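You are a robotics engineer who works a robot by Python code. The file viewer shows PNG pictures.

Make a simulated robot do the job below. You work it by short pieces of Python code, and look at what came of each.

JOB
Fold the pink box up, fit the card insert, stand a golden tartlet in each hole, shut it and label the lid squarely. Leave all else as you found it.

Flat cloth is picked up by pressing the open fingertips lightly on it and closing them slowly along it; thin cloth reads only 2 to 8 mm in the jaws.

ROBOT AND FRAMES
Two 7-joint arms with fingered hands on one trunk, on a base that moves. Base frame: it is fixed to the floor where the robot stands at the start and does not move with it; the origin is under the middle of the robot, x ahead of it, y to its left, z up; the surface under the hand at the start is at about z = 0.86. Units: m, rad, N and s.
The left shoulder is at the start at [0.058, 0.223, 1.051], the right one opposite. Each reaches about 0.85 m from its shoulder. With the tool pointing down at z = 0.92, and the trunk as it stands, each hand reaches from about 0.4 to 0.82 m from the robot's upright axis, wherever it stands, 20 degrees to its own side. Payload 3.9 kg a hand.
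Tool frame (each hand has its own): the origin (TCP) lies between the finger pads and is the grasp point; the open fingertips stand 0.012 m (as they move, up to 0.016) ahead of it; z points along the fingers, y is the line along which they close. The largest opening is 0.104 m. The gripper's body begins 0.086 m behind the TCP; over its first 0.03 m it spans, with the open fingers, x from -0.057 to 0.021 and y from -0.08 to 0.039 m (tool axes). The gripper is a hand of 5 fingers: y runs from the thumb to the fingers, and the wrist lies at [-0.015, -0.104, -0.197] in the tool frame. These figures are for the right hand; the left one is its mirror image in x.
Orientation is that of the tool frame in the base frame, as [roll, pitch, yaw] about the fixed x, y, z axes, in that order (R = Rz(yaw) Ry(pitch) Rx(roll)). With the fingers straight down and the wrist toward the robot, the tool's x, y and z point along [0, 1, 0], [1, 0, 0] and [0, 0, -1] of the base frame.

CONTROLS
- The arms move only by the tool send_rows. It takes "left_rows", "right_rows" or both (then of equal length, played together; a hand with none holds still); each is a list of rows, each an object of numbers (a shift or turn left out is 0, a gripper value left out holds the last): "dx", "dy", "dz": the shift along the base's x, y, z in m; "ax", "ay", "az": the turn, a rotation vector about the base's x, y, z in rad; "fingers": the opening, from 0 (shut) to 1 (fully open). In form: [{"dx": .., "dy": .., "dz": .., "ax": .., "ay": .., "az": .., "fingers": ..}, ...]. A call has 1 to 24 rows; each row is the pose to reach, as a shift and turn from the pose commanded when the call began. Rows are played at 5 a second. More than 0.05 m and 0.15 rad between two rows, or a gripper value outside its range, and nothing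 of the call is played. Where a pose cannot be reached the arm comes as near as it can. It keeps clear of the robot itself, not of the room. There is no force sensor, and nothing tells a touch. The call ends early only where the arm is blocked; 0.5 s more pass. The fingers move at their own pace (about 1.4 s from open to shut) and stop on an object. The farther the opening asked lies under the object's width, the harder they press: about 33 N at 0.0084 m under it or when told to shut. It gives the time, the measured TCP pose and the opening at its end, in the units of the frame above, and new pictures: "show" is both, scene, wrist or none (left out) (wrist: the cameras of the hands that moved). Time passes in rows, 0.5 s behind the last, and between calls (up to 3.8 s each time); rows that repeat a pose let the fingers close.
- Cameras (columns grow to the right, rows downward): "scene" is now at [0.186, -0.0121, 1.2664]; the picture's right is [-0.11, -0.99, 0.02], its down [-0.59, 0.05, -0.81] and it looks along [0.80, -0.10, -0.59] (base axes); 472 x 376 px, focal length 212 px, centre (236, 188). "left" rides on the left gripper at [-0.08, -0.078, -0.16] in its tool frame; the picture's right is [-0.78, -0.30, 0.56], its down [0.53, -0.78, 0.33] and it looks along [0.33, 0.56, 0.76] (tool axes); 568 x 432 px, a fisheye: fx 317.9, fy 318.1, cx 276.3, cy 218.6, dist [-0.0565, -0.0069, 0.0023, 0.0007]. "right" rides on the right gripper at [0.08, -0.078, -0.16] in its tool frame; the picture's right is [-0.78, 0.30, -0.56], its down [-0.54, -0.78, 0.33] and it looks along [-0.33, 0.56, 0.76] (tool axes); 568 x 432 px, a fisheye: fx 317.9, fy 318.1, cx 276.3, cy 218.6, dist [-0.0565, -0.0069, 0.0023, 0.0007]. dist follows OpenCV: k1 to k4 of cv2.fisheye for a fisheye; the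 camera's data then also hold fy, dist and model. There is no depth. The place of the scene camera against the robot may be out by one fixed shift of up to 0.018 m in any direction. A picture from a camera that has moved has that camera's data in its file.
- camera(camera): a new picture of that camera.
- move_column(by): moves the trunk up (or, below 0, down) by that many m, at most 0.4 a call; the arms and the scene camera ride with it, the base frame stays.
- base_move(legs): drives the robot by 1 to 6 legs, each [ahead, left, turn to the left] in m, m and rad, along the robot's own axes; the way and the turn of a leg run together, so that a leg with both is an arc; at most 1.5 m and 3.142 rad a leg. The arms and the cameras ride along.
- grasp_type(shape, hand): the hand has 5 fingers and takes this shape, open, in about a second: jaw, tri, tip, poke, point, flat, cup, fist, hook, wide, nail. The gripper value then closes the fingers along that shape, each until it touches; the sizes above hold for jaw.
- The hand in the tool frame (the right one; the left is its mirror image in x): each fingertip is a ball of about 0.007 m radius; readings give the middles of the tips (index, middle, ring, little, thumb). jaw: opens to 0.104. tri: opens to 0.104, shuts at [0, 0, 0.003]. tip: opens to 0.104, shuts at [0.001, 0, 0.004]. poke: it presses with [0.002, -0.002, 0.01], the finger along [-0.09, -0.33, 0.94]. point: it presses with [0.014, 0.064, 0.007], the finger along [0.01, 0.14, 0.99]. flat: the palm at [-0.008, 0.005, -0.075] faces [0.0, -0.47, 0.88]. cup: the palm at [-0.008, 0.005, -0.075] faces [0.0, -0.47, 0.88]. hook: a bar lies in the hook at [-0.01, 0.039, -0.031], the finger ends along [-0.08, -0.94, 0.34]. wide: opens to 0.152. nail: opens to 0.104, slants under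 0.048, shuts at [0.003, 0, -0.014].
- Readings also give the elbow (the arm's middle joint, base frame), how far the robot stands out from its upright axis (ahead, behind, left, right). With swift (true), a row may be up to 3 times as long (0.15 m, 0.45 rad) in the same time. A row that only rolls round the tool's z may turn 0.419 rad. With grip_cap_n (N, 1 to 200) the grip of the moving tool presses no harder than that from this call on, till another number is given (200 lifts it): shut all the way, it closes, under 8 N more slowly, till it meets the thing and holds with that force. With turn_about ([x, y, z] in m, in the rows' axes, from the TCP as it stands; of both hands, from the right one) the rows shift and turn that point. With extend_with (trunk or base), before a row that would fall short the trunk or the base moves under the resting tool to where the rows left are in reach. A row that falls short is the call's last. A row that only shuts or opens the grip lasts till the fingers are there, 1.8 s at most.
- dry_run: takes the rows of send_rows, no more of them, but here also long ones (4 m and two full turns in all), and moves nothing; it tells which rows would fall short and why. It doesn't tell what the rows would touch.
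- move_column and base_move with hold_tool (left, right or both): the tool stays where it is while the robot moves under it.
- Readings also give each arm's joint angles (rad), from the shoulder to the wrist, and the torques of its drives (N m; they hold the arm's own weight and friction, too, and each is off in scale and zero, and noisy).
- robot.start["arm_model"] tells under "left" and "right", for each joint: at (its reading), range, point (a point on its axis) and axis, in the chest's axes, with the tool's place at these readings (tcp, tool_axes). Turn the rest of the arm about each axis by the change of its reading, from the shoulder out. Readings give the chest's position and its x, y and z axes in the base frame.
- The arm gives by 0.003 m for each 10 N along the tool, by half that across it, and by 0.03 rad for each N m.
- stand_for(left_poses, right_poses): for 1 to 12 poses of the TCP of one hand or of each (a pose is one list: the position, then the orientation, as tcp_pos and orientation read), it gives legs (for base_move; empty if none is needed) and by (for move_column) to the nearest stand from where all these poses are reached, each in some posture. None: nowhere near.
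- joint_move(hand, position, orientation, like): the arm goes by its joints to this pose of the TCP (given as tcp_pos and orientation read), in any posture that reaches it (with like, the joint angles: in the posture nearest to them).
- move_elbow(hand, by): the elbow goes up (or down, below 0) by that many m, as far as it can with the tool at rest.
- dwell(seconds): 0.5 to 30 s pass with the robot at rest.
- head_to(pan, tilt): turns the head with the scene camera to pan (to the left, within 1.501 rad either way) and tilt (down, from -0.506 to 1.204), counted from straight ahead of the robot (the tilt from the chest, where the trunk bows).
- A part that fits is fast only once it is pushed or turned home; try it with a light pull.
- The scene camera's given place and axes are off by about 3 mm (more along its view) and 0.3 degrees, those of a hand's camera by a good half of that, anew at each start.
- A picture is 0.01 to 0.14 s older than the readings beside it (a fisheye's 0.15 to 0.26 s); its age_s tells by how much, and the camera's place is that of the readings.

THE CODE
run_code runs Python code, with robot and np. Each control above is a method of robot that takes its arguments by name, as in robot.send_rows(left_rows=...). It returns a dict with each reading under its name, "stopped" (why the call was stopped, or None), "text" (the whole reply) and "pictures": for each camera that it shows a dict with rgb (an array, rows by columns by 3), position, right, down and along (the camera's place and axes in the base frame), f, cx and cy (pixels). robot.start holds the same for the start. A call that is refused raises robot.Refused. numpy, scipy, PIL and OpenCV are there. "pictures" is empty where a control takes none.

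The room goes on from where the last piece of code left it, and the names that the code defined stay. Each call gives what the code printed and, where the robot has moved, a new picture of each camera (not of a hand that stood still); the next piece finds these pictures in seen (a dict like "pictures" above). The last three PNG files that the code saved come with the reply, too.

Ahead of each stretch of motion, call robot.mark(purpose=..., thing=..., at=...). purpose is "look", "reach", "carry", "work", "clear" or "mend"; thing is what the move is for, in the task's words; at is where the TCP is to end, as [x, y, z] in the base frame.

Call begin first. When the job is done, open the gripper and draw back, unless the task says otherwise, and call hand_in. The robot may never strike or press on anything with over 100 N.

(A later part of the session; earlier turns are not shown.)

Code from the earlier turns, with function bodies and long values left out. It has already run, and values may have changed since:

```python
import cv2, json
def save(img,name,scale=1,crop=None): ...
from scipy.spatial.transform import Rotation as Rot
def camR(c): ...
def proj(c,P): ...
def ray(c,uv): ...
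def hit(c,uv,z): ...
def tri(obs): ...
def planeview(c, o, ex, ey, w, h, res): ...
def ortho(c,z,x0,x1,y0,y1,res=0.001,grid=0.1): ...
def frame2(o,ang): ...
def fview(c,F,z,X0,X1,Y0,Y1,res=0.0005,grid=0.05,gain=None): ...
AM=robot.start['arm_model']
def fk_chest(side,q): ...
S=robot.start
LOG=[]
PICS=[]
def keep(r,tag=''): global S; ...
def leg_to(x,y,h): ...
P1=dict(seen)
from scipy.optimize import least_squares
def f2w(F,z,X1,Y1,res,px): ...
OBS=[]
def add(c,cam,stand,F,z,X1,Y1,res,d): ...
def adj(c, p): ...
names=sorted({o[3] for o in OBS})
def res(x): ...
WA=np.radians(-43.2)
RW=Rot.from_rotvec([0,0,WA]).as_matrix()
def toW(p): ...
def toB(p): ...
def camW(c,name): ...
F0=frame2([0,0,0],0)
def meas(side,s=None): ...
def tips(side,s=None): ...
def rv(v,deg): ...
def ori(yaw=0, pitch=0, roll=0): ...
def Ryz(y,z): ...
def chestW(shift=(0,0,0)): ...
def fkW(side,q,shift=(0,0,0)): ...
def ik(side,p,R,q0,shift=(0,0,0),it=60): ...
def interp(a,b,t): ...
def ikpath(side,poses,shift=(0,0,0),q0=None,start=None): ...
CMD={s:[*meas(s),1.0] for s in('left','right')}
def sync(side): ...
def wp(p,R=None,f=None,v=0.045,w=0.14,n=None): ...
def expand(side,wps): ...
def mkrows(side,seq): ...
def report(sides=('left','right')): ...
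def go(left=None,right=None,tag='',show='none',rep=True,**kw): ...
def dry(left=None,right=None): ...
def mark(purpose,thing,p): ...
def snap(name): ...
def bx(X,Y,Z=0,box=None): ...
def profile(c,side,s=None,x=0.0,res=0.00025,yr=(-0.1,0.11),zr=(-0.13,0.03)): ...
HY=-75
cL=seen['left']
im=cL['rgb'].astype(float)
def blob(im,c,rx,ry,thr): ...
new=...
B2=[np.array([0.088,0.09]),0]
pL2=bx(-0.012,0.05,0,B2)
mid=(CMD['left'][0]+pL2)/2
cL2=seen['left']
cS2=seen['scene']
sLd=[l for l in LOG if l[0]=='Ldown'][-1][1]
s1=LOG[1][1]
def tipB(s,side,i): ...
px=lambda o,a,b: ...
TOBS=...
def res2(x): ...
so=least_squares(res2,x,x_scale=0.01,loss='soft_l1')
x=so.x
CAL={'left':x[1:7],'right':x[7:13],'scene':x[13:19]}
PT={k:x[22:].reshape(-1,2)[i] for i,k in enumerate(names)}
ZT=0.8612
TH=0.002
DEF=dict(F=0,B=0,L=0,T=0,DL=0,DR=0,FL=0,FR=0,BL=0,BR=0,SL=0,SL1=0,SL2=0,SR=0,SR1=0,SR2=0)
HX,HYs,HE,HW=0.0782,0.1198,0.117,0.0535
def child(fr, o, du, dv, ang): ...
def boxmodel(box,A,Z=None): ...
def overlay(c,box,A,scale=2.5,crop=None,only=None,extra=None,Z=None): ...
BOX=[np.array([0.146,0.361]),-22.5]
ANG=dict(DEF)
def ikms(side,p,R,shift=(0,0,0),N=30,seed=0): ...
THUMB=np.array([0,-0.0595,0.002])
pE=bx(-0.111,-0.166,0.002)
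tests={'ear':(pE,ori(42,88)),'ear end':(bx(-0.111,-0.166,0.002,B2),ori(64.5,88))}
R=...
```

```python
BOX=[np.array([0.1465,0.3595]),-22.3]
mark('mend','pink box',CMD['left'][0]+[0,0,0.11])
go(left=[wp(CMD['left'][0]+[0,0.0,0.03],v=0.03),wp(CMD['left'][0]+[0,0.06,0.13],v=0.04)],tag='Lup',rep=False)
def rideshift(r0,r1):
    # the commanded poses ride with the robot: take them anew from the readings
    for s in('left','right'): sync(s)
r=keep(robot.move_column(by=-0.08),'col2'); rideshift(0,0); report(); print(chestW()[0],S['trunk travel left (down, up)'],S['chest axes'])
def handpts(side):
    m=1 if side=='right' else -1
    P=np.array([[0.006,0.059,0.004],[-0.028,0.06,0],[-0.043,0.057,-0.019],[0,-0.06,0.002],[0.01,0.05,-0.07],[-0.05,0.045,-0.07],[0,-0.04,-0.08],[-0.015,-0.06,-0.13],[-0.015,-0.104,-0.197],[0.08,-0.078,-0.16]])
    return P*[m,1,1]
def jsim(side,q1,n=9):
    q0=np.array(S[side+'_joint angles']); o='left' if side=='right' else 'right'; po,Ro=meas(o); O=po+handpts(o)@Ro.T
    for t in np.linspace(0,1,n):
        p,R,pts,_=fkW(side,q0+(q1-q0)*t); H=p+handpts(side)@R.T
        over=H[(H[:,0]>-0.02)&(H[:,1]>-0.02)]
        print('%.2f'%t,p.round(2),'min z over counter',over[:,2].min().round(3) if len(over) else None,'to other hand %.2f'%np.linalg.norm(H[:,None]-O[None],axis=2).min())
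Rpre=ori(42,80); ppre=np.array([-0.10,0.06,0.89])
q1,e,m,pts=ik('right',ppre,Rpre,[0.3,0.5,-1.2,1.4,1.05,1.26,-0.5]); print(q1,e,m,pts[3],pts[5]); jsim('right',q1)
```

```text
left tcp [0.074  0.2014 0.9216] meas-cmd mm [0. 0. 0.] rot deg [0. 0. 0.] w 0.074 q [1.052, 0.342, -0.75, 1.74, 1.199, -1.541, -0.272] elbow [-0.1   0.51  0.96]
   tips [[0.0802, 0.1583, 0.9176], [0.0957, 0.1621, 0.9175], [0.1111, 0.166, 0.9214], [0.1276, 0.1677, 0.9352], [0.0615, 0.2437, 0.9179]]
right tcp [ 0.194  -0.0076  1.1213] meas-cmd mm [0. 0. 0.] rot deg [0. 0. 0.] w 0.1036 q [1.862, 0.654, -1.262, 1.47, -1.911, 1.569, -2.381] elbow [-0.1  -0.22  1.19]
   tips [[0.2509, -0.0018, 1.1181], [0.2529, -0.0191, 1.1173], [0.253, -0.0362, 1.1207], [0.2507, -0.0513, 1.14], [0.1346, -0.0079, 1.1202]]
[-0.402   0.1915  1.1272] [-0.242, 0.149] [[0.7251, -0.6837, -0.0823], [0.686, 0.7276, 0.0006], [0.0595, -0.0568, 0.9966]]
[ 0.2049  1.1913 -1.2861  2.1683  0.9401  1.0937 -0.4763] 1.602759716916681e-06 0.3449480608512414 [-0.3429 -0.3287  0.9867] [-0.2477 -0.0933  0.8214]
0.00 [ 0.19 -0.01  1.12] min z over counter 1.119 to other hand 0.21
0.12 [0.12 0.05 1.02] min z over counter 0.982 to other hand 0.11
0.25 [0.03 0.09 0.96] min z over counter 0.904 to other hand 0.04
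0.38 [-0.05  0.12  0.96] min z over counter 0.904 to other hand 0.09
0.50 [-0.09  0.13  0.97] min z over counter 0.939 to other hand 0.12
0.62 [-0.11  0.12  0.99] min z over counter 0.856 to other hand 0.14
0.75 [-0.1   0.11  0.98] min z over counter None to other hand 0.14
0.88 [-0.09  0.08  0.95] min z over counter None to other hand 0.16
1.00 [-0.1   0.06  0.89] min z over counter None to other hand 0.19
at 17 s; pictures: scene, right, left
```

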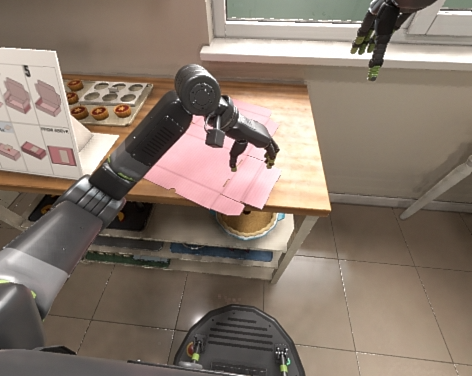

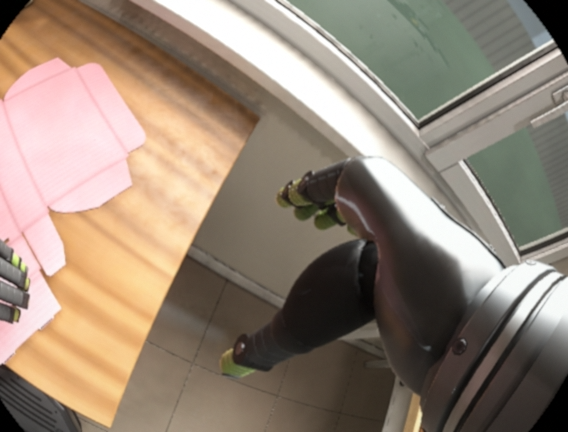

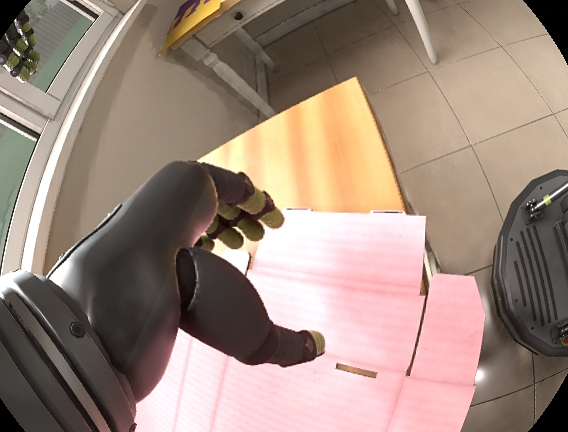

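```python
for ppre,Rpre in [(np.array([-0.03,-0.15,0.97]),ori(42,70)),(np.array([-0.05,-0.22,0.95]),ori(30,70)),(np.array([-0.06,-0.1,0.97]),ori(42,70))]:
    q1,e,m,pts=ik('right',ppre,Rpre,[0.3,1.0,-1.2,1.6,1.05,1.26,-0.5]); print(q1,e,m,pts[3],pts[5]); jsim('right',q1)
    ikpath('right',[(np.array([-0.06,0.2,0.8635]),ori(42,88)),(pE,ori(42,88)),(np.array([-0.023,0.054,0.8635]),ori(64.5,88))],q0=q1)
```

```text
[ 0.3617  1.7745 -1.1557  1.9808  0.9888  1.2148  0.2617] 1.7112929617946313e-05 0.5324323350238549 [-0.3716 -0.3561  1.1728] [-0.1842 -0.3091  0.9393]
0.00 [ 0.19 -0.01  1.12] min z over counter 1.119 to other hand 0.21
0.12 [0.13 0.01 1.03] min z over counter 1.006 to other hand 0.15
0.25 [0.07 0.02 0.99] min z over counter 0.929 to other hand 0.13
0.38 [0.01 0.02 0.98] min z over counter 0.919 to other hand 0.13
0.50 [-0.02  0.01  0.98] min z over counter 1.033 to other hand 0.17
0.62 [-0.03 -0.02  0.99] min z over counter None to other hand 0.21
0.75 [-0.03 -0.06  0.99] min z over counter None to other hand 0.23
0.88 [-0.03 -0.1   0.98] min z over counter None to other hand 0.25
1.00 [-0.03 -0.15  0.97] min z over counter None to other hand 0.30
right err 0.000 margin 0.37 q [ 0.31  0.65 -1.31  1.88  0.89  0.99 -0.6 ] elbow [-0.3  -0.22  0.86] wrist [-0.2   0.05  0.77]
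right err 0.000 margin 0.65 q [ 0.38  0.48 -1.29  1.75  0.92  0.92 -0.6 ] elbow [-0.27 -0.17  0.84] wrist [-0.16  0.1   0.77]
right err 0.000 margin 0.71 q [ 0.64  1.   -1.45  1.64  0.65  1.3   0.23] elbow [-0.26 -0.3   0.96] wrist [-0.1  -0.13  0.77]
[ 0.1996  1.8336 -1.2213  1.9155  1.1673  1.428   0.1346] 2.2187159590619175e-05 0.5791053395274739 [-0.3671 -0.3528  1.1914] [-0.2339 -0.3435  0.9193]
0.00 [ 0.19 -0.01  1.12] min z over counter 1.119 to other hand 0.21
0.12 [0.12 0.   1.02] min z over counter 0.989 to other hand 0.15
0.25 [0.05 0.01 0.97] min z over counter 0.908 to other hand 0.13
0.38 [-0.01  0.01  0.96] min z over counter 0.899 to other hand 0.16
0.50 [-0.04 -0.01  0.97] min z over counter None to other hand 0.20
0.62 [-0.05 -0.05  0.97] min z over counter None to other hand 0.24
0.75 [-0.05 -0.09  0.97] min z over counter None to other hand 0.27
0.88 [-0.05 -0.15  0.97] min z over counter None to other hand 0.30
1.00 [-0.05 -0.22  0.95] min z over counter None to other hand 0.37
right err 0.000 margin 0.37 q [ 0.29  0.65 -1.29  1.88  0.88  0.98 -0.59] elbow [-0.3  -0.21  0.86] wrist [-0.2   0.05  0.77]
right err 0.000 margin 0.65 q [ 0.37  0.48 -1.28  1.75  0.91  0.91 -0.59] elbow [-0.27 -0.17  0.84] wrist [-0.16  0.1   0.77]
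right err 0.000 margin 0.72 q [ 0.63  1.   -1.44  1.64  0.64  1.29  0.23] elbow [-0.26 -0.3   0.96] wrist [-0.1  -0.13  0.77]
[ 0.3101  1.7981 -1.186   2.1716  1.0398  1.1911  0.0586] 4.176928828190661e-06 0.34166030982908735 [-0.3713 -0.3549  1.1801] [-0.2142 -0.2591  0.9393]
0.00 [ 0.19 -0.01  1.12] min z over counter 1.119 to other hand 0.21
0.12 [0.12 0.01 1.03] min z over counter 0.993 to other hand 0.14
0.25 [0.05 0.03 0.98] min z over counter 0.923 to other hand 0.11
0.38 [-0.01  0.03  0.98] min z over counter 0.918 to other hand 0.14
0.50 [-0.05  0.03  0.99] min z over counter None to other hand 0.17
0.62 [-0.07  0.01  1.  ] min z over counter 1.021 to other hand 0.20
0.75 [-0.07 -0.02  1.  ] min z over counter None to other hand 0.23
0.88 [-0.06 -0.06  0.99] min z over counter None to other hand 0.24
1.00 [-0.06 -0.1   0.97] min z over counter None to other hand 0.26
right err 0.000 margin 0.28 q [ 0.3   0.65 -1.3   1.88  0.89  0.99 -0.59] elbow [-0.3  -0.22  0.86] wrist [-0.2   0.05  0.77]
right err 0.000 margin 0.65 q [ 0.38  0.48 -1.29  1.75  0.92  0.92 -0.6 ] elbow [-0.27 -0.17  0.84] wrist [-0.16  0.1   0.77]
right err 0.000 margin 0.71 q [ 0.64  1.   -1.45  1.64  0.65  1.29  0.23] elbow [-0.26 -0.3   0.96] wrist [-0.1  -0.13  0.77]
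at 17 s; pictures: none, as the robot has not moved
```

```python
def jmove(side,p,R,like,tag='jm'):
    r=keep(robot.joint_move(hand=side,position=[float(v) for v in toB(p)],orientation=[float(v) for v in Rot.from_matrix(RW@R).as_euler('xyz')],like=[float(v) for v in like]),tag)
    CMD[side][0],CMD[side][1]=np.array(p,float),R
    report([side]); return r
ppre,Rpre=np.array([-0.05,-0.13,1.0]),ori(42,65)
q1,e,m,pts=ik('right',ppre,Rpre,[0.3,1.0,-1.2,1.6,1.05,1.26,-0.5]); print(q1,m)
pE=bx(-0.111,-0.166,0.002); RE=ori(42,88)
mark('reach','pink box',pE)
jmove('right',ppre,Rpre,q1)
w=[wp([-0.09,0.12,0.875],RE,0.5),wp(pE-RE[:,2]*0.055,RE,0.45)]
dry(right=w+[wp(pE)])
go(right=w,tag='preEar')
```

```text
[ 0.3397  1.9512 -1.1317  2.1601  1.0513  1.1492  0.231 ] 0.35312457326390634
right tcp [-0.0494 -0.13    1.    ] meas-cmd mm [ 0.6 -0.  -0. ] rot deg [ 0.1 -0.1 -0.1] w 0.1039 q [0.384, 1.95, -1.159, 2.168, 1.042, 1.133, 0.239] elbow [-0.39 -0.34  1.22]
   tips [[-0.0335, -0.1079, 1.0504], [-0.0207, -0.1197, 1.052], [-0.0117, -0.1346, 1.0535], [-0.0154, -0.1582, 1.0594], [-0.0668, -0.1461, 0.9455]]
every row is in reach
right fingertips at the last pose, as now bent (base frame): [[0.518, -0.039, 0.921], [0.518, -0.056, 0.922], [0.514, -0.073, 0.922], [0.495, -0.088, 0.921], [0.512, -0.045, 0.804]]
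preEar rows 10 t 25.1
right tcp [-0.0617  0.2099  0.866 ] meas-cmd mm [-1.7 -1.3  0.9] rot deg [ 0.2 -0.   0.1] w 0.0457 q [0.305, 0.63, -1.312, 1.883, 0.892, 0.981, -0.62] elbow [-0.3  -0.21  0.86]
   tips [[-0.0622, 0.2178, 0.8963], [-0.0505, 0.2053, 0.896], [-0.0428, 0.19, 0.8961], [-0.0412, 0.1706, 0.899], [-0.0603, 0.2111, 0.8333]]
at 25 s; pictures: scene, right
```

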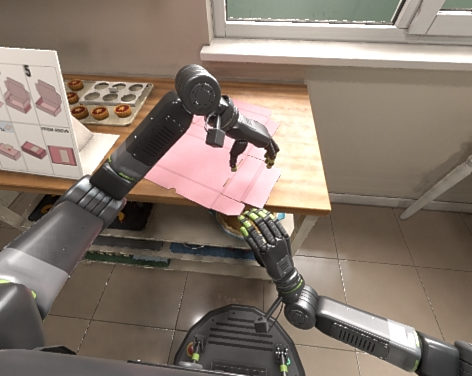

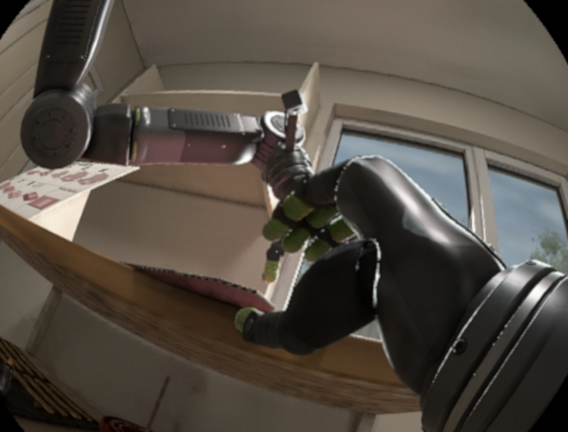

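```python
pE=bx(-0.111,-0.166,0.002); pE[2]=0.863
go(right=[wp(pE,RE,0.3,v=0.02),wp(pE,f=0.0)],tag='pinchEar',grip_cap_n=25)
```

```text
pinchEar rows 4 t 27.8
right tcp [-0.0203  0.2482  0.863 ] meas-cmd mm [-1.1  0.1 -0. ] rot deg [ 0.  -0.1 -0.2] w 0.0 q [0.377, 0.487, -1.283, 1.756, 0.915, 0.916, -0.6] elbow [-0.27 -0.17  0.84]
   tips [[-0.0215, 0.256, 0.869], [-0.0118, 0.2422, 0.869], [-0.0009, 0.2286, 0.868], [-0.0016, 0.209, 0.8678], [-0.0185, 0.2503, 0.8555]]
at 28 s; pictures: scene, right
```

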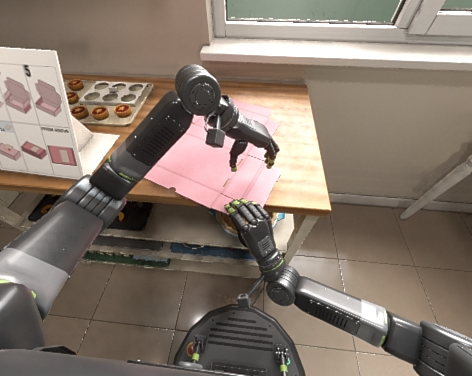

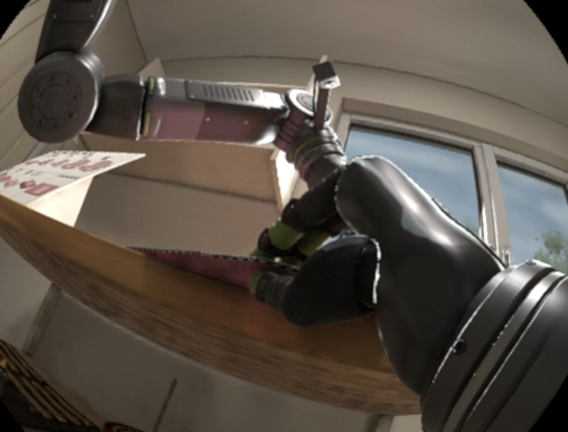

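```python
mark('carry','pink box',[-0.022,0.05,0.866])
go(right=[wp([-0.021,0.235,0.866],ori(44,88),v=0.015),wp([-0.022,0.05,0.866],ori(64.3,88),v=0.022)],tag='drag2')
B3=[np.array([0.088,0.217]),0]
save(overlay(camW(seen['scene'],'scene'),B3,ANG,5,(130,70,380,260)),'a.png')
save(overlay(snap('left'),B3,ANG,2),'b.png')
```

```text
drag2 rows 10 t 31.4
right tcp [-0.0216  0.0508  0.866 ] meas-cmd mm [ 0.4  0.8 -0. ] rot deg [-0.1 -0.3  0.2] w 0.0 q [0.627, 1.011, -1.426, 1.651, 0.635, 1.286, 0.236] elbow [-0.26 -0.3   0.96]
   tips [[-0.0239, 0.0567, 0.8724], [-0.0108, 0.0487, 0.8721], [0.0033, 0.0393, 0.8703], [0.0111, 0.0223, 0.8682], [-0.0207, 0.0536, 0.8606]]
at 31 s; pictures: scene, right, a.png, b.png
```

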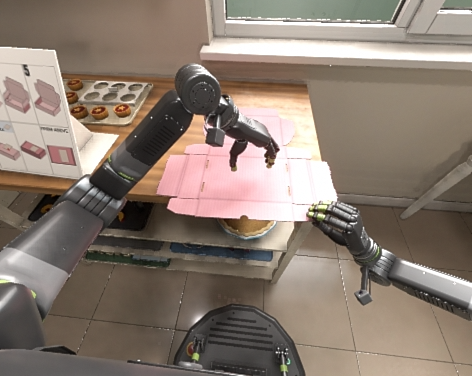

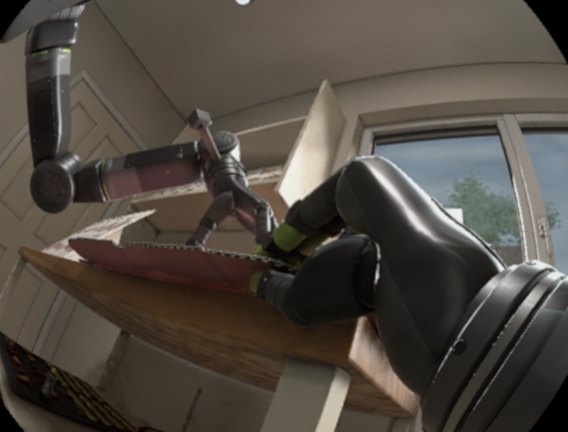

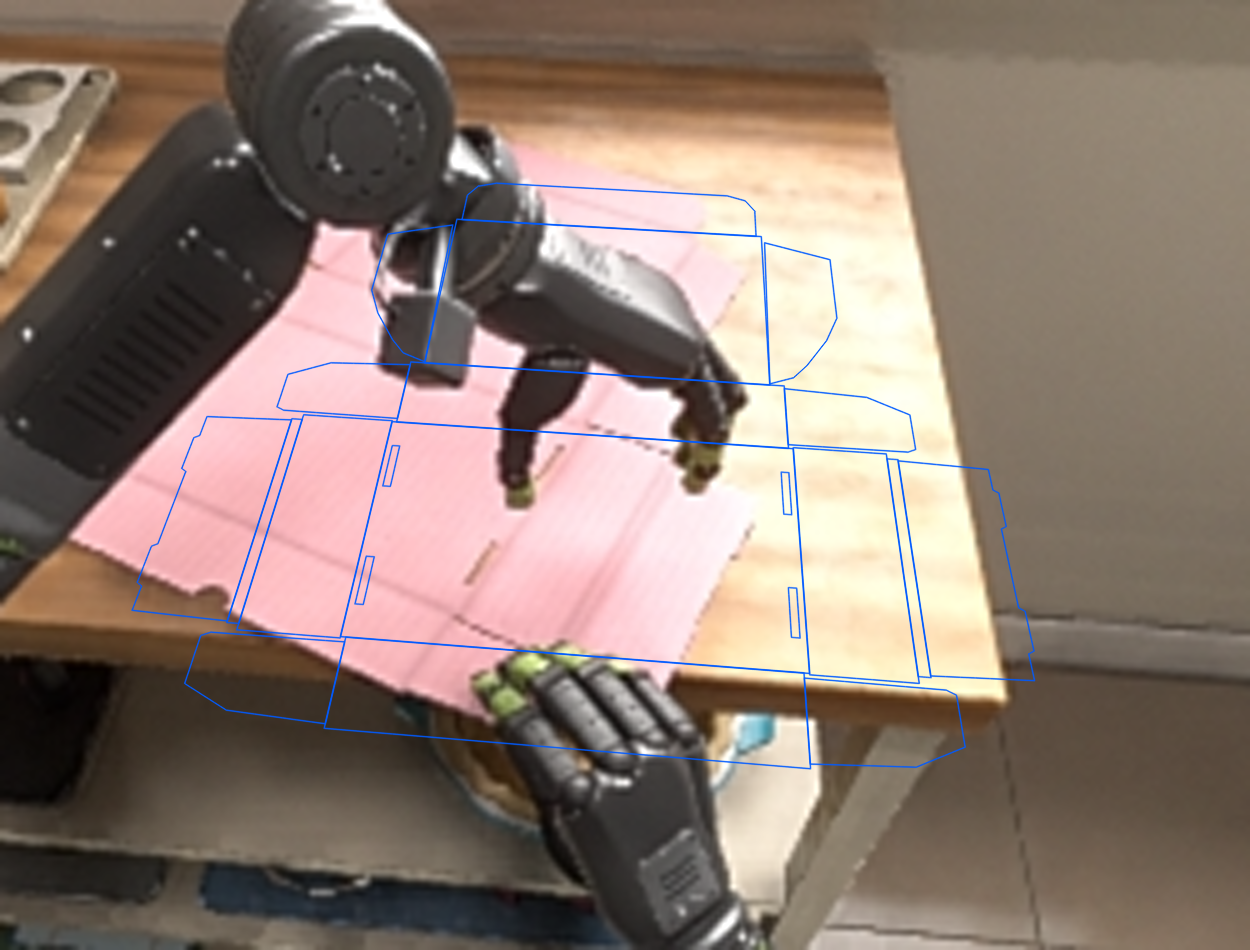

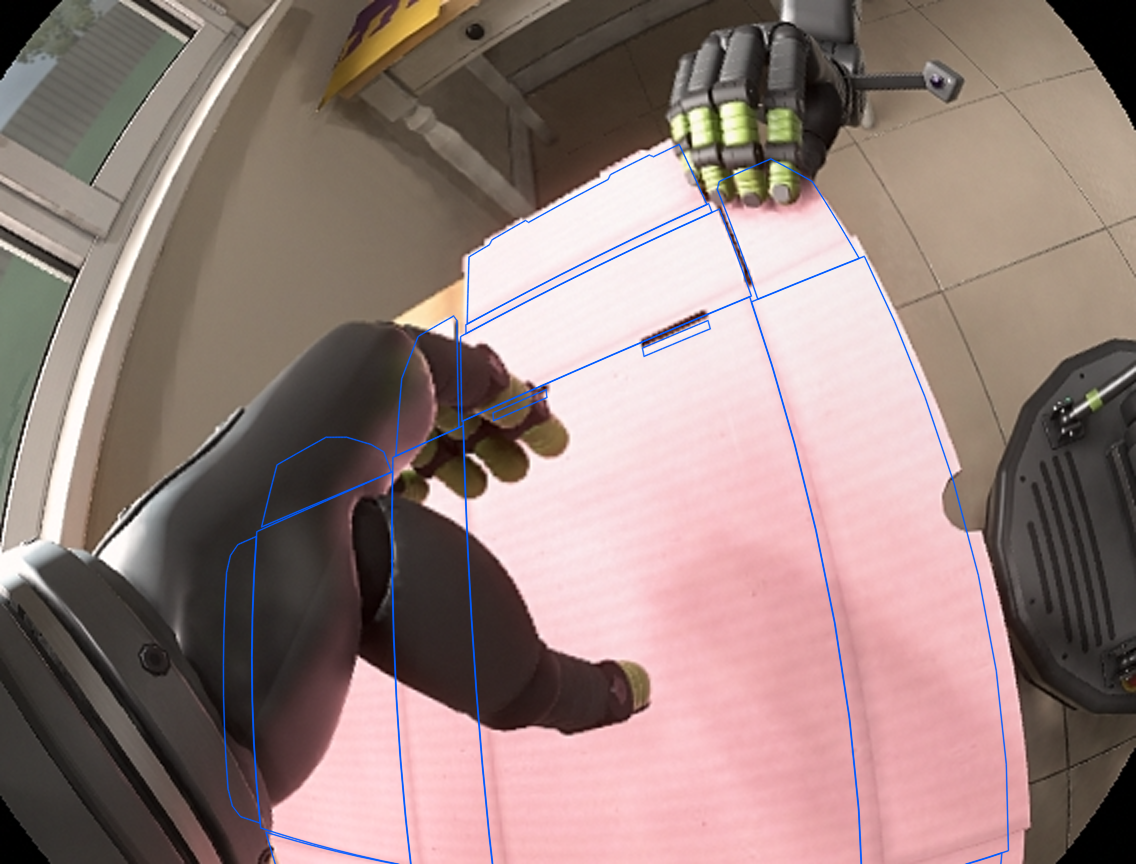

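```python
def base_by(dX,dY,dH=0,tag='base',**kw):
    x,y,h=S['robot x, y, heading']; t=RW@np.array([dX,dY,0]); old=S
    r=keep(robot.base_move(legs=[leg_to(x+t[0],y+t[1],h+np.radians(dH))],**kw),tag)
    for s in('left','right'): sync(s)
    print('robot',toW([*S['robot x, y, heading'][:2],0])[:2],np.degrees(S['robot x, y, heading'][2]-WA)); return r
mark('carry','pink box',[-0.022,-0.075,0.866])
r=base_by(0.0,-0.125,tag='base2'); report()
cs_=camW(r['pictures']['scene'],'scene'); cl_=snap('left')
BOX=[np.array([0.086,0.09]),1.0]
save(overlay(cs_,BOX,ANG,5,(130,70,380,260)),'a.png')
save(overlay(cl_,BOX,ANG,2),'b.png')
```

```text
robot [-0.3937  0.0661] 0.1708695856751791
left tcp [0.0749 0.0749 0.9197] meas-cmd mm [0. 0. 0.] rot deg [0. 0. 0.] w 0.074 q [1.054, 0.337, -0.747, 1.733, 1.199, -1.543, -0.276] elbow [-0.1   0.38  0.96]
   tips [[0.081, 0.0318, 0.9156], [0.0965, 0.0356, 0.9155], [0.1119, 0.0395, 0.9193], [0.1285, 0.0411, 0.9331], [0.0625, 0.1173, 0.9161]]
right tcp [-0.0223 -0.074   0.8643] meas-cmd mm [0. 0. 0.] rot deg [0. 0. 0.] w 0.0 q [0.628, 1.011, -1.426, 1.649, 0.635, 1.286, 0.237] elbow [-0.26 -0.42  0.96]
   tips [[-0.0237, -0.0689, 0.8694], [-0.0114, -0.0761, 0.8704], [0.0026, -0.0855, 0.8686], [0.0107, -0.104, 0.8669], [-0.0213, -0.0718, 0.8581]]
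at 33 s; pictures: scene, right, left, a.png, b.png
```

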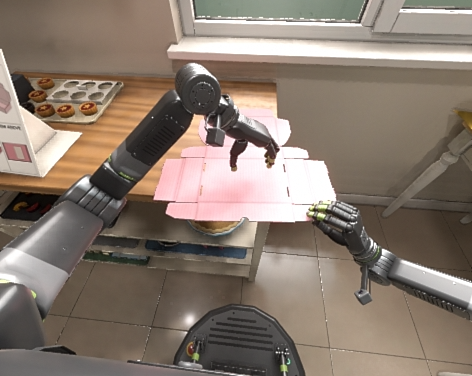

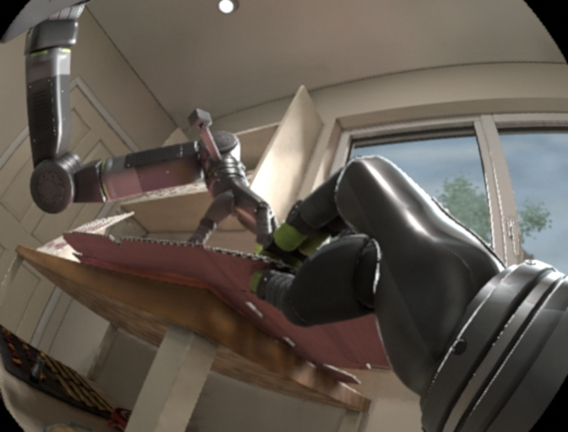

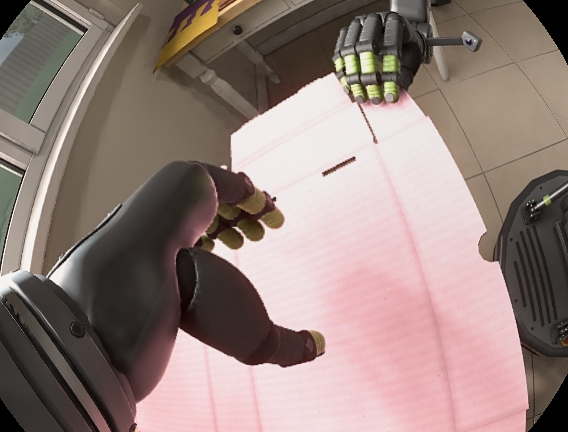

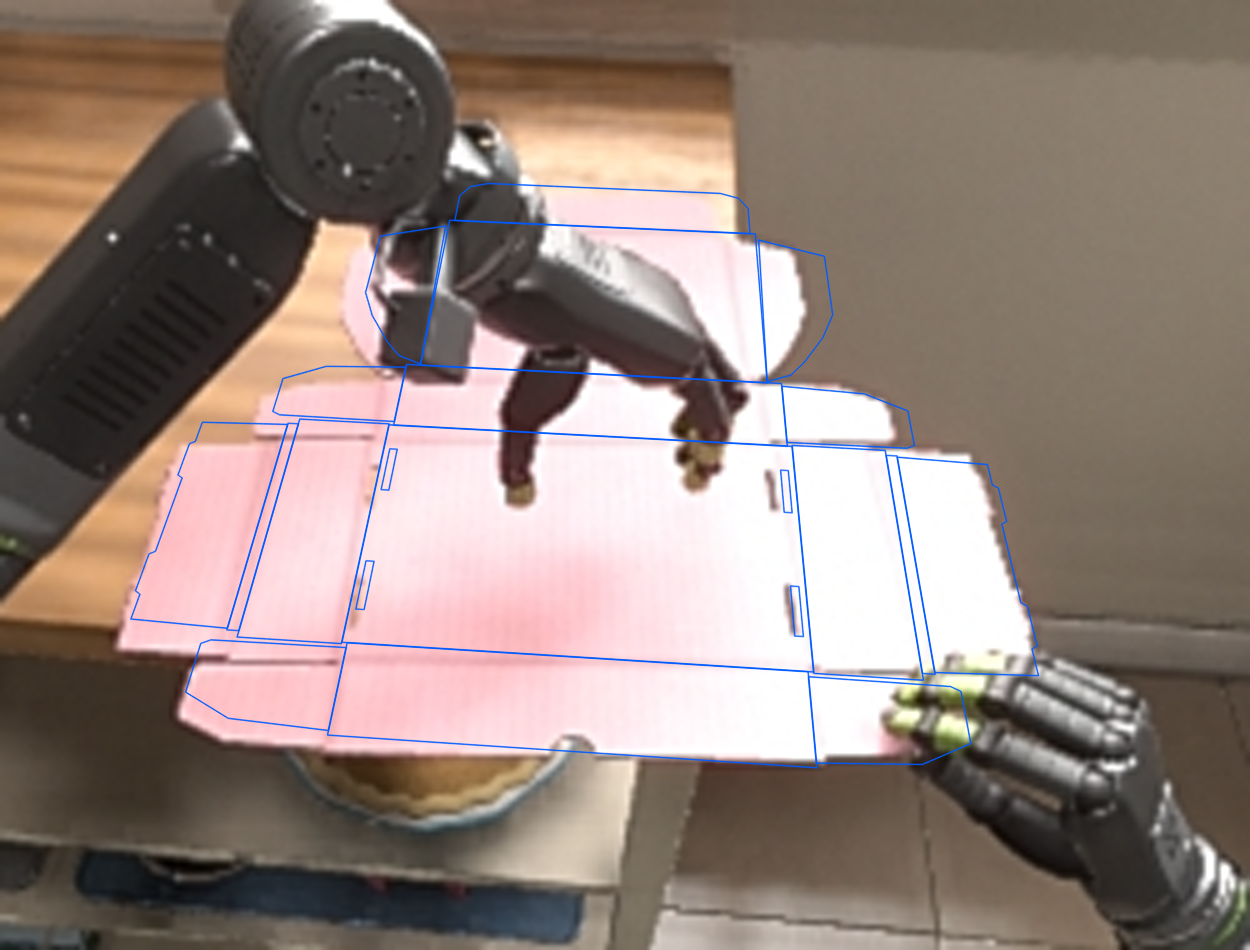

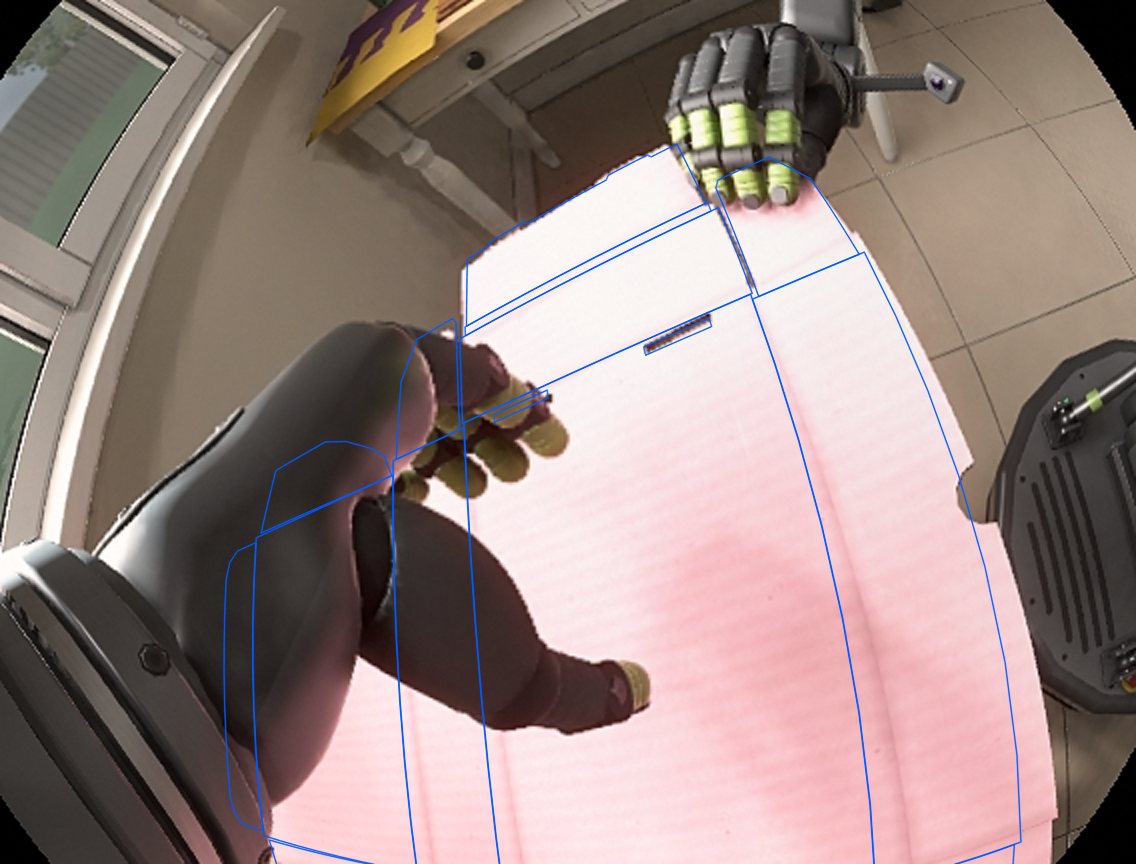

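```python
def upx(px,scale,crop=(0,0)): return (np.array(px,float)+0.5)/scale-0.5+np.array(crop[:2])
def mpoint(fr,P,panel,loc):
    if loc is None: return P[panel].mean(0)
    if isinstance(loc,int): return P[panel][loc]
    return fr[panel][0]+loc[0]*fr[panel][1]+loc[1]*fr[panel][2]
def fitbox(obs,box,A,free=(),pose=True):
    def un(x):
        b=[x[:2],x[2]] if pose else box; a=dict(A); a.update(zip(free,x[3:])); return b,a
    def f(x):
        b,a=un(x); P,fr=boxmodel(b,a)
        return np.r_[np.ravel([proj(c,mpoint(fr,P,pn,loc))-uv for c,pn,loc,uv in obs]),0.002*(x[3:]-x0[3:]),0.01*(x[:3]-x0[:3])]
    x0=np.r_[box[0],box[1],[A[k] for k in free]].astype(float)
    so=least_squares(f,x0,x_scale=np.r_[0.001,0.001,np.ones(1+len(free))],loss='soft_l1'); b,a=un(so.x)
    print('fit',b,{k:round(float(a[k]),1) for k in free},'res',np.hypot(*so.fun[:2*len(obs)].reshape(-1,2).T).round(1))
    return b,a
k=(130,70)
obs=[(cs_,'SL2',1,upx((118,650),5,k)),(cs_,'slot1',None,upx((773,490),5,k)),(cs_,'slot3',None,upx((792,606),5,k)),(cs_,'F',1,upx((818,767),5,k)),(cs_,'DR',5,upx((798,252),5,k)),
     (cl_,'slot3',None,upx((678,333),2)),(cl_,'F',2,upx((1057,817),2))]
BOX,_=fitbox(obs,BOX,ANG)
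pin=rv([0,0,1],-BOX[1])@(CMD['right'][0]-np.r_[BOX[0],0]); print('pinch in box',pin)
tgt=np.r_[0.089,0.092,0]+pin; tgt[2]=CMD['right'][0][2]-0.002
mark('carry','pink box',tgt)
go(right=[wp(tgt,rv([0,0,1],-BOX[1]-0.3)@CMD['right'][1],n=4)],tag='square')
BOX=[np.array([0.089,0.092]),0.0]
pL=bx(-0.012,0.05,0); pL[2]=0.8695
mark('reach','pink box',pL)
go(left=[wp(pL+[0,0,0.012],ori(HY),v=0.03),wp(pL,v=0.005)],tag='Lhold')
cs_=snap('scene'); cl_=snap('left')
save(overlay(cs_,BOX,ANG,5,(130,70,380,260)),'a.png')
save(overlay(cl_,BOX,ANG,2),'b.png')
```

```text
fit [array([0.0786, 0.0934]), np.float64(4.317246692667709)] {} res [0.6 0.4 1.1 1.4 0.5 2.7 0.6]
pinch in box [-0.1132 -0.1594  0.8643]
square rows 4 t 34.3
right tcp [-0.0262 -0.0679  0.8628] meas-cmd mm [-2.  -0.6  0.5] rot deg [-0.  -0.2  0.4] w 0.0 q [0.578, 1.005, -1.405, 1.695, 0.682, 1.255, 0.127] elbow [-0.27 -0.42  0.96]
   tips [[-0.0273, -0.0627, 0.8678], [-0.014, -0.0689, 0.8683], [-0.0023, -0.0813, 0.8672], [0.0045, -0.1003, 0.8655], [-0.0245, -0.0655, 0.8565]]
Lhold rows 6 t 35.9
left tcp [0.0777 0.1427 0.8742] meas-cmd mm [0.7 0.7 4.7] rot deg [-0.1 -0.2 -0. ] w 0.074 q [0.92, 0.501, -0.689, 1.763, 1.25, -1.478, -0.435] elbow [-0.14  0.44  0.94]
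   tips [[0.0838, 0.0996, 0.8702], [0.0994, 0.1034, 0.8701], [0.1148, 0.1073, 0.8741], [0.1313, 0.109, 0.8879], [0.0663, 0.1853, 0.8705]]
at 36 s; pictures: scene, right, left, a.png, b.png
```

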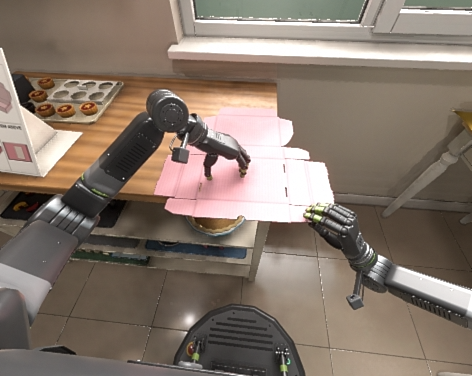

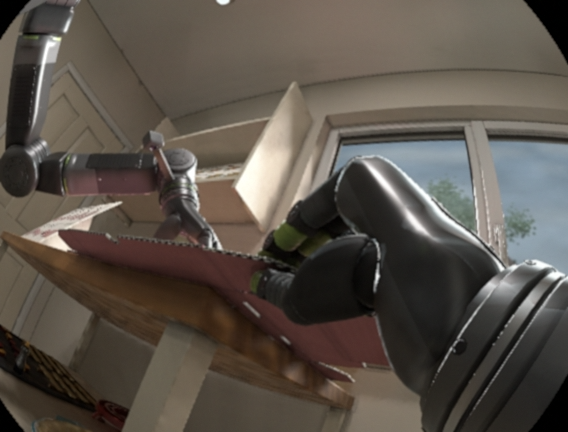

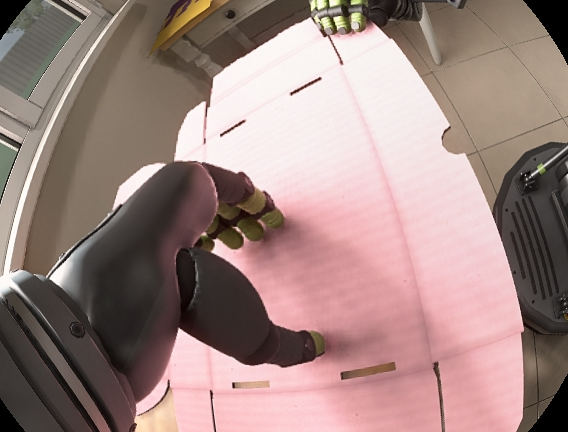

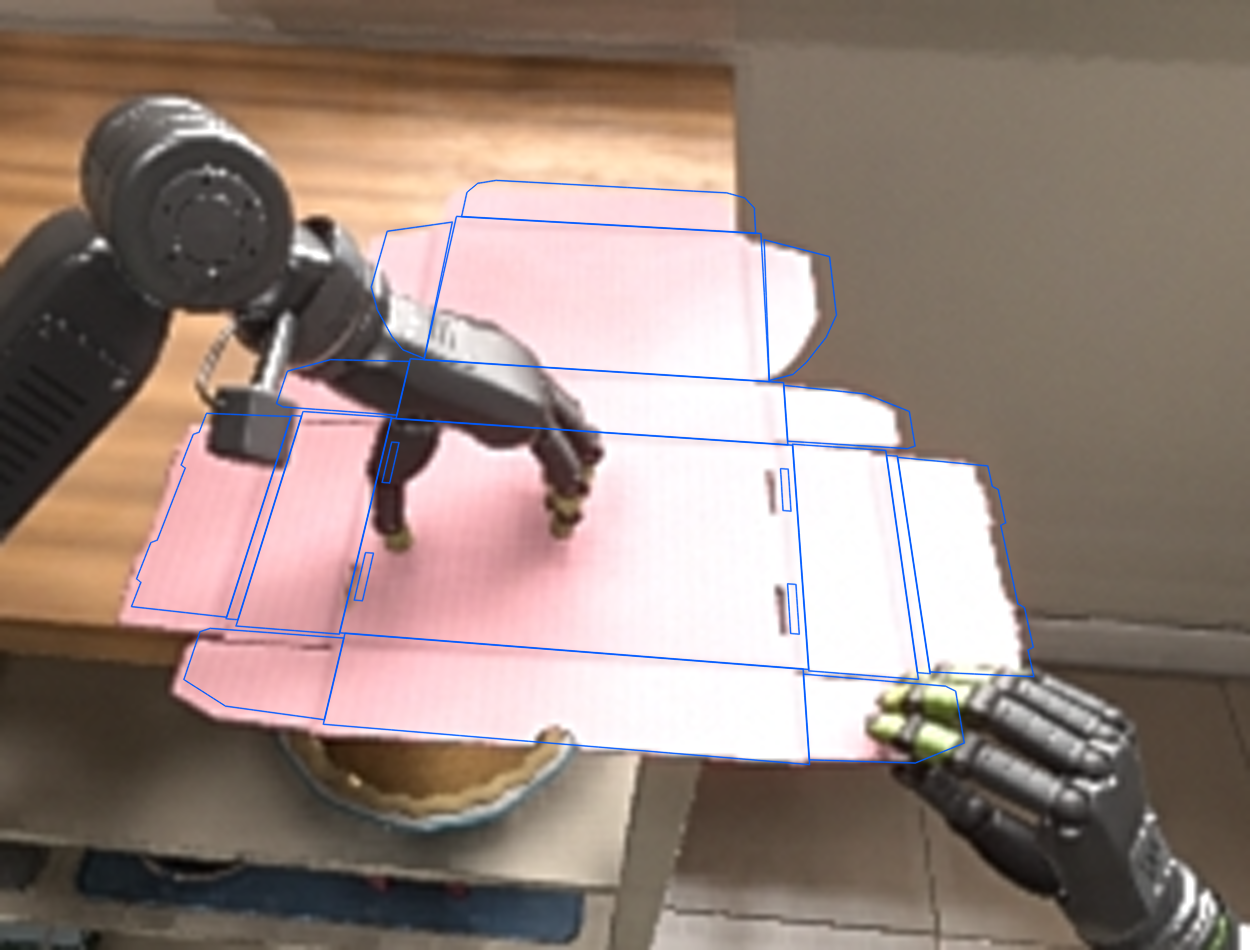

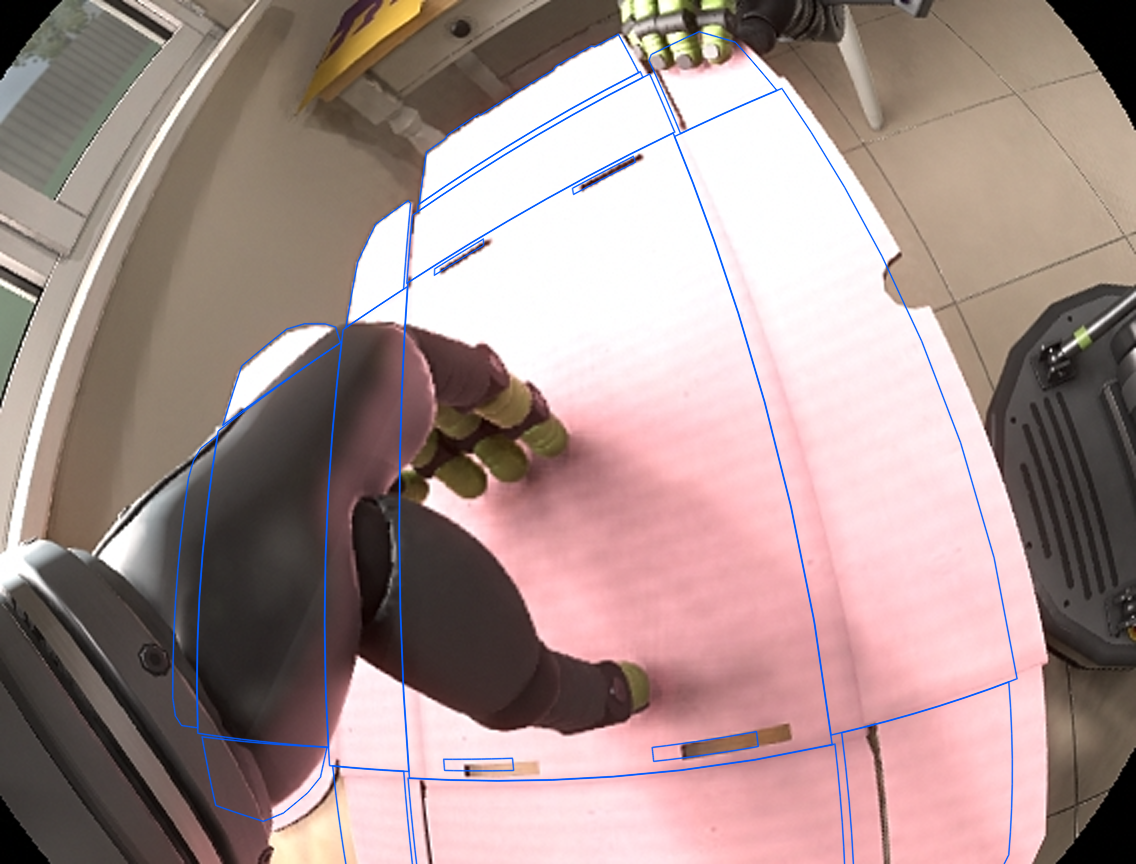

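```python
obs=[(cl_,'slot2',None,upx((736,741),2)),(cl_,'slot0',None,upx((502,768),2)),(cl_,'slot3',None,upx((611,173),2)),(cl_,'slot1',None,upx((466,256),2)),(cl_,'F',2,upx((1046,663),2)),(cl_,'F',1,upx((784,79),2))]
BOX,_=fitbox(obs,BOX,ANG)
# scene camera: fit a shift and turn on box corners and the left fingertips
P,fr=boxmodel(BOX,ANG); k=(130,70); tl=tips('left')
raw=PICS[-2][2]; assert PICS[-2][1]=='scene'
sob=[(P['SL2'][1],(120,622)),(P['slot1'].mean(0),(772,492)),(P['slot3'].mean(0),(781,610)),(P['F'][1],(809,763)),(P['DR'][5],(812,254)),(P['BR'][2],(898,443)),(P['SR2'][11-1],(974,463)),(tl[0],(561,529)),(tl[4],(399,540)),(P['FL'][3],(172,691))]
def f(p):
    CAL['scene']=p; c=camW(raw,'scene')
    return np.r_[np.ravel([proj(c,a)-upx(b,5,k) for a,b in sob])/0.4,(p-p0)/np.r_[[0.004]*3,[0.004]*3]]
p0=np.array(CAL['scene']); so=least_squares(f,p0,x_scale=0.001,loss='soft_l1'); CAL['scene']=so.x; print(p0,so.x,so.fun.round(1))
cs_=camW(raw,'scene'); save(overlay(cs_,BOX,ANG,5,(130,70,380,260)),'a.png')
def Farc(th,Y,r=0.038,off=0.009):
    t=np.radians(th); return bx(-HX-r*np.cos(t)-off*np.sin(t),Y,0.001+r*np.sin(t)-off*np.cos(t))
RF=ori(15,62)
print(Farc(-10,-0.075),Farc(115,-0.075))
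ikpath('right',[(Farc(-12,-0.075)-RF@THUMB,RF),(Farc(115,-0.075)-RF@THUMB,RF)])
dry(right=[wp(Farc(-12,-0.075)-RF@THUMB,RF),wp(Farc(115,-0.075)-RF@THUMB,RF)])
```

```text
fit [array([0.082 , 0.0929]), np.float64(1.3608969020632076)] {} res [0.6 1.9 1.3 0.8 2.7 2.5]
[-0.0105  0.0016 -0.0058  0.0096 -0.0103  0.0019] [-0.0075  0.0035 -0.0087  0.0106 -0.012   0.0005] [-0.5 -0.2  0.7 -0.9  1.6 -0.2 -2.3  1.4 -0.5  0.9  1.4  0.6 -0.3 -0.1 -0.9 -2.  -0.  -0.9  1.1  1.7  0.8  0.5 -0.7  0.2 -0.4 -0.4]
[-0.0302  0.0153  0.8467] [0.0135 0.0163 0.9004]
right err 0.000 margin 0.20 q [ 0.24  0.62 -1.11  2.31  1.94  0.98 -1.73] elbow [-0.32 -0.33  0.85] wrist [-0.22 -0.05  0.9 ]
right err 0.000 margin 0.16 q [ 0.42  0.58 -1.03  2.35  2.25  1.01 -1.91] elbow [-0.27 -0.32  0.86] wrist [-0.17 -0.05  0.95]
every row is in reach
right fingertips at the last pose, as now bent (base frame): [[0.409, -0.248, 0.958], [0.402, -0.262, 0.958], [0.39, -0.274, 0.958], [0.372, -0.281, 0.963], [0.401, -0.249, 0.948]]
at 36 s; pictures: scene, a.png
```

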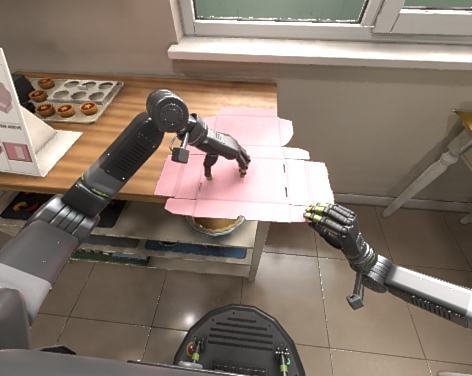

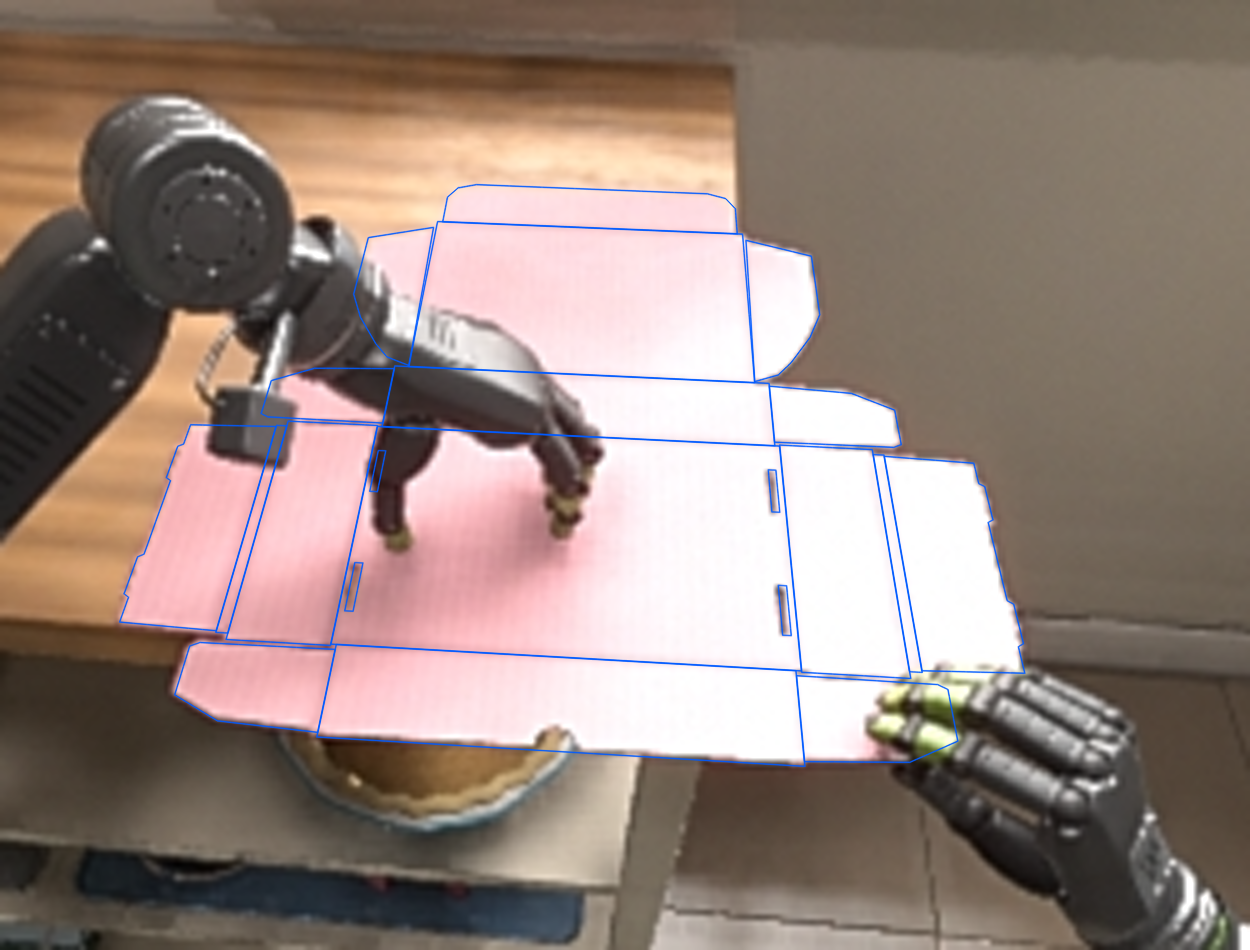

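```python
RF=ori(30,66); YF=-0.07
def T_(pt,R): return np.array(pt)-R@THUMB
mark('work','front wall of the pink box',T_(Farc(115,YF),RF))
p0=CMD['right'][0]
w=[wp(p0+[-0.004,-0.003,0.004],f=0.55,n=3),wp(T_(Farc(-22,YF)+[-0.008,-0.035,0],ori(42,76)),ori(42,76),1.0,n=3),wp(T_(Farc(-18,YF),RF),RF,n=3)]
w+=[wp(T_(Farc(t,YF),RF)) for t in np.arange(0,121,15)]
w+=[wp(T_(Farc(120,YF),RF))]
go(right=w,tag='Fup')
c1=snap('left'); ANG['F']=120; save(overlay(c1,BOX,ANG,2),'a.png')
mark('clear','front wall of the pink box',T_(Farc(60,YF,off=0.015),RF))
go(right=[wp(T_(Farc(90,YF),RF)),wp(T_(Farc(60,YF,off=0.018),RF),n=2)],tag='Fback')
cl_=snap('left'); cs_=snap('scene'); ANG['F']=90
save(overlay(cl_,BOX,ANG,2),'b.png'); save(overlay(cs_,BOX,ANG,5,(130,70,380,260)),'c.png')
```

```text
Fup rows 19 t 40.1
right tcp [0.0351 0.0326 0.9561] meas-cmd mm [-1.   0.1  1.3] rot deg [-0.2  0.4  0.3] w 0.0939 q [0.501, 0.777, -1.065, 2.328, 2.194, 0.712, -1.6] elbow [-0.26 -0.37  0.9 ]
   tips [[0.0541, 0.0511, 1.0069], [0.0637, 0.0376, 1.0083], [0.0698, 0.0215, 1.0099], [0.0622, -0.0024, 1.0155], [0.0137, 0.0196, 0.9008]]
Fback rows 3 t 42.1
right tcp [-0.0078  0.0324  0.9416] meas-cmd mm [1.9 1.  0.3] rot deg [0.  0.2 0.4] w 0.1028 q [0.374, 0.801, -1.103, 2.398, 2.028, 0.752, -1.571] elbow [-0.29 -0.38  0.89]
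   tips [[0.0111, 0.0508, 0.9925], [0.0206, 0.0373, 0.9939], [0.0267, 0.0212, 0.9955], [0.0192, -0.0027, 1.001], [-0.0261, 0.0203, 0.8867]]
at 42 s; pictures: scene, right, a.png, b.png, c.png
```

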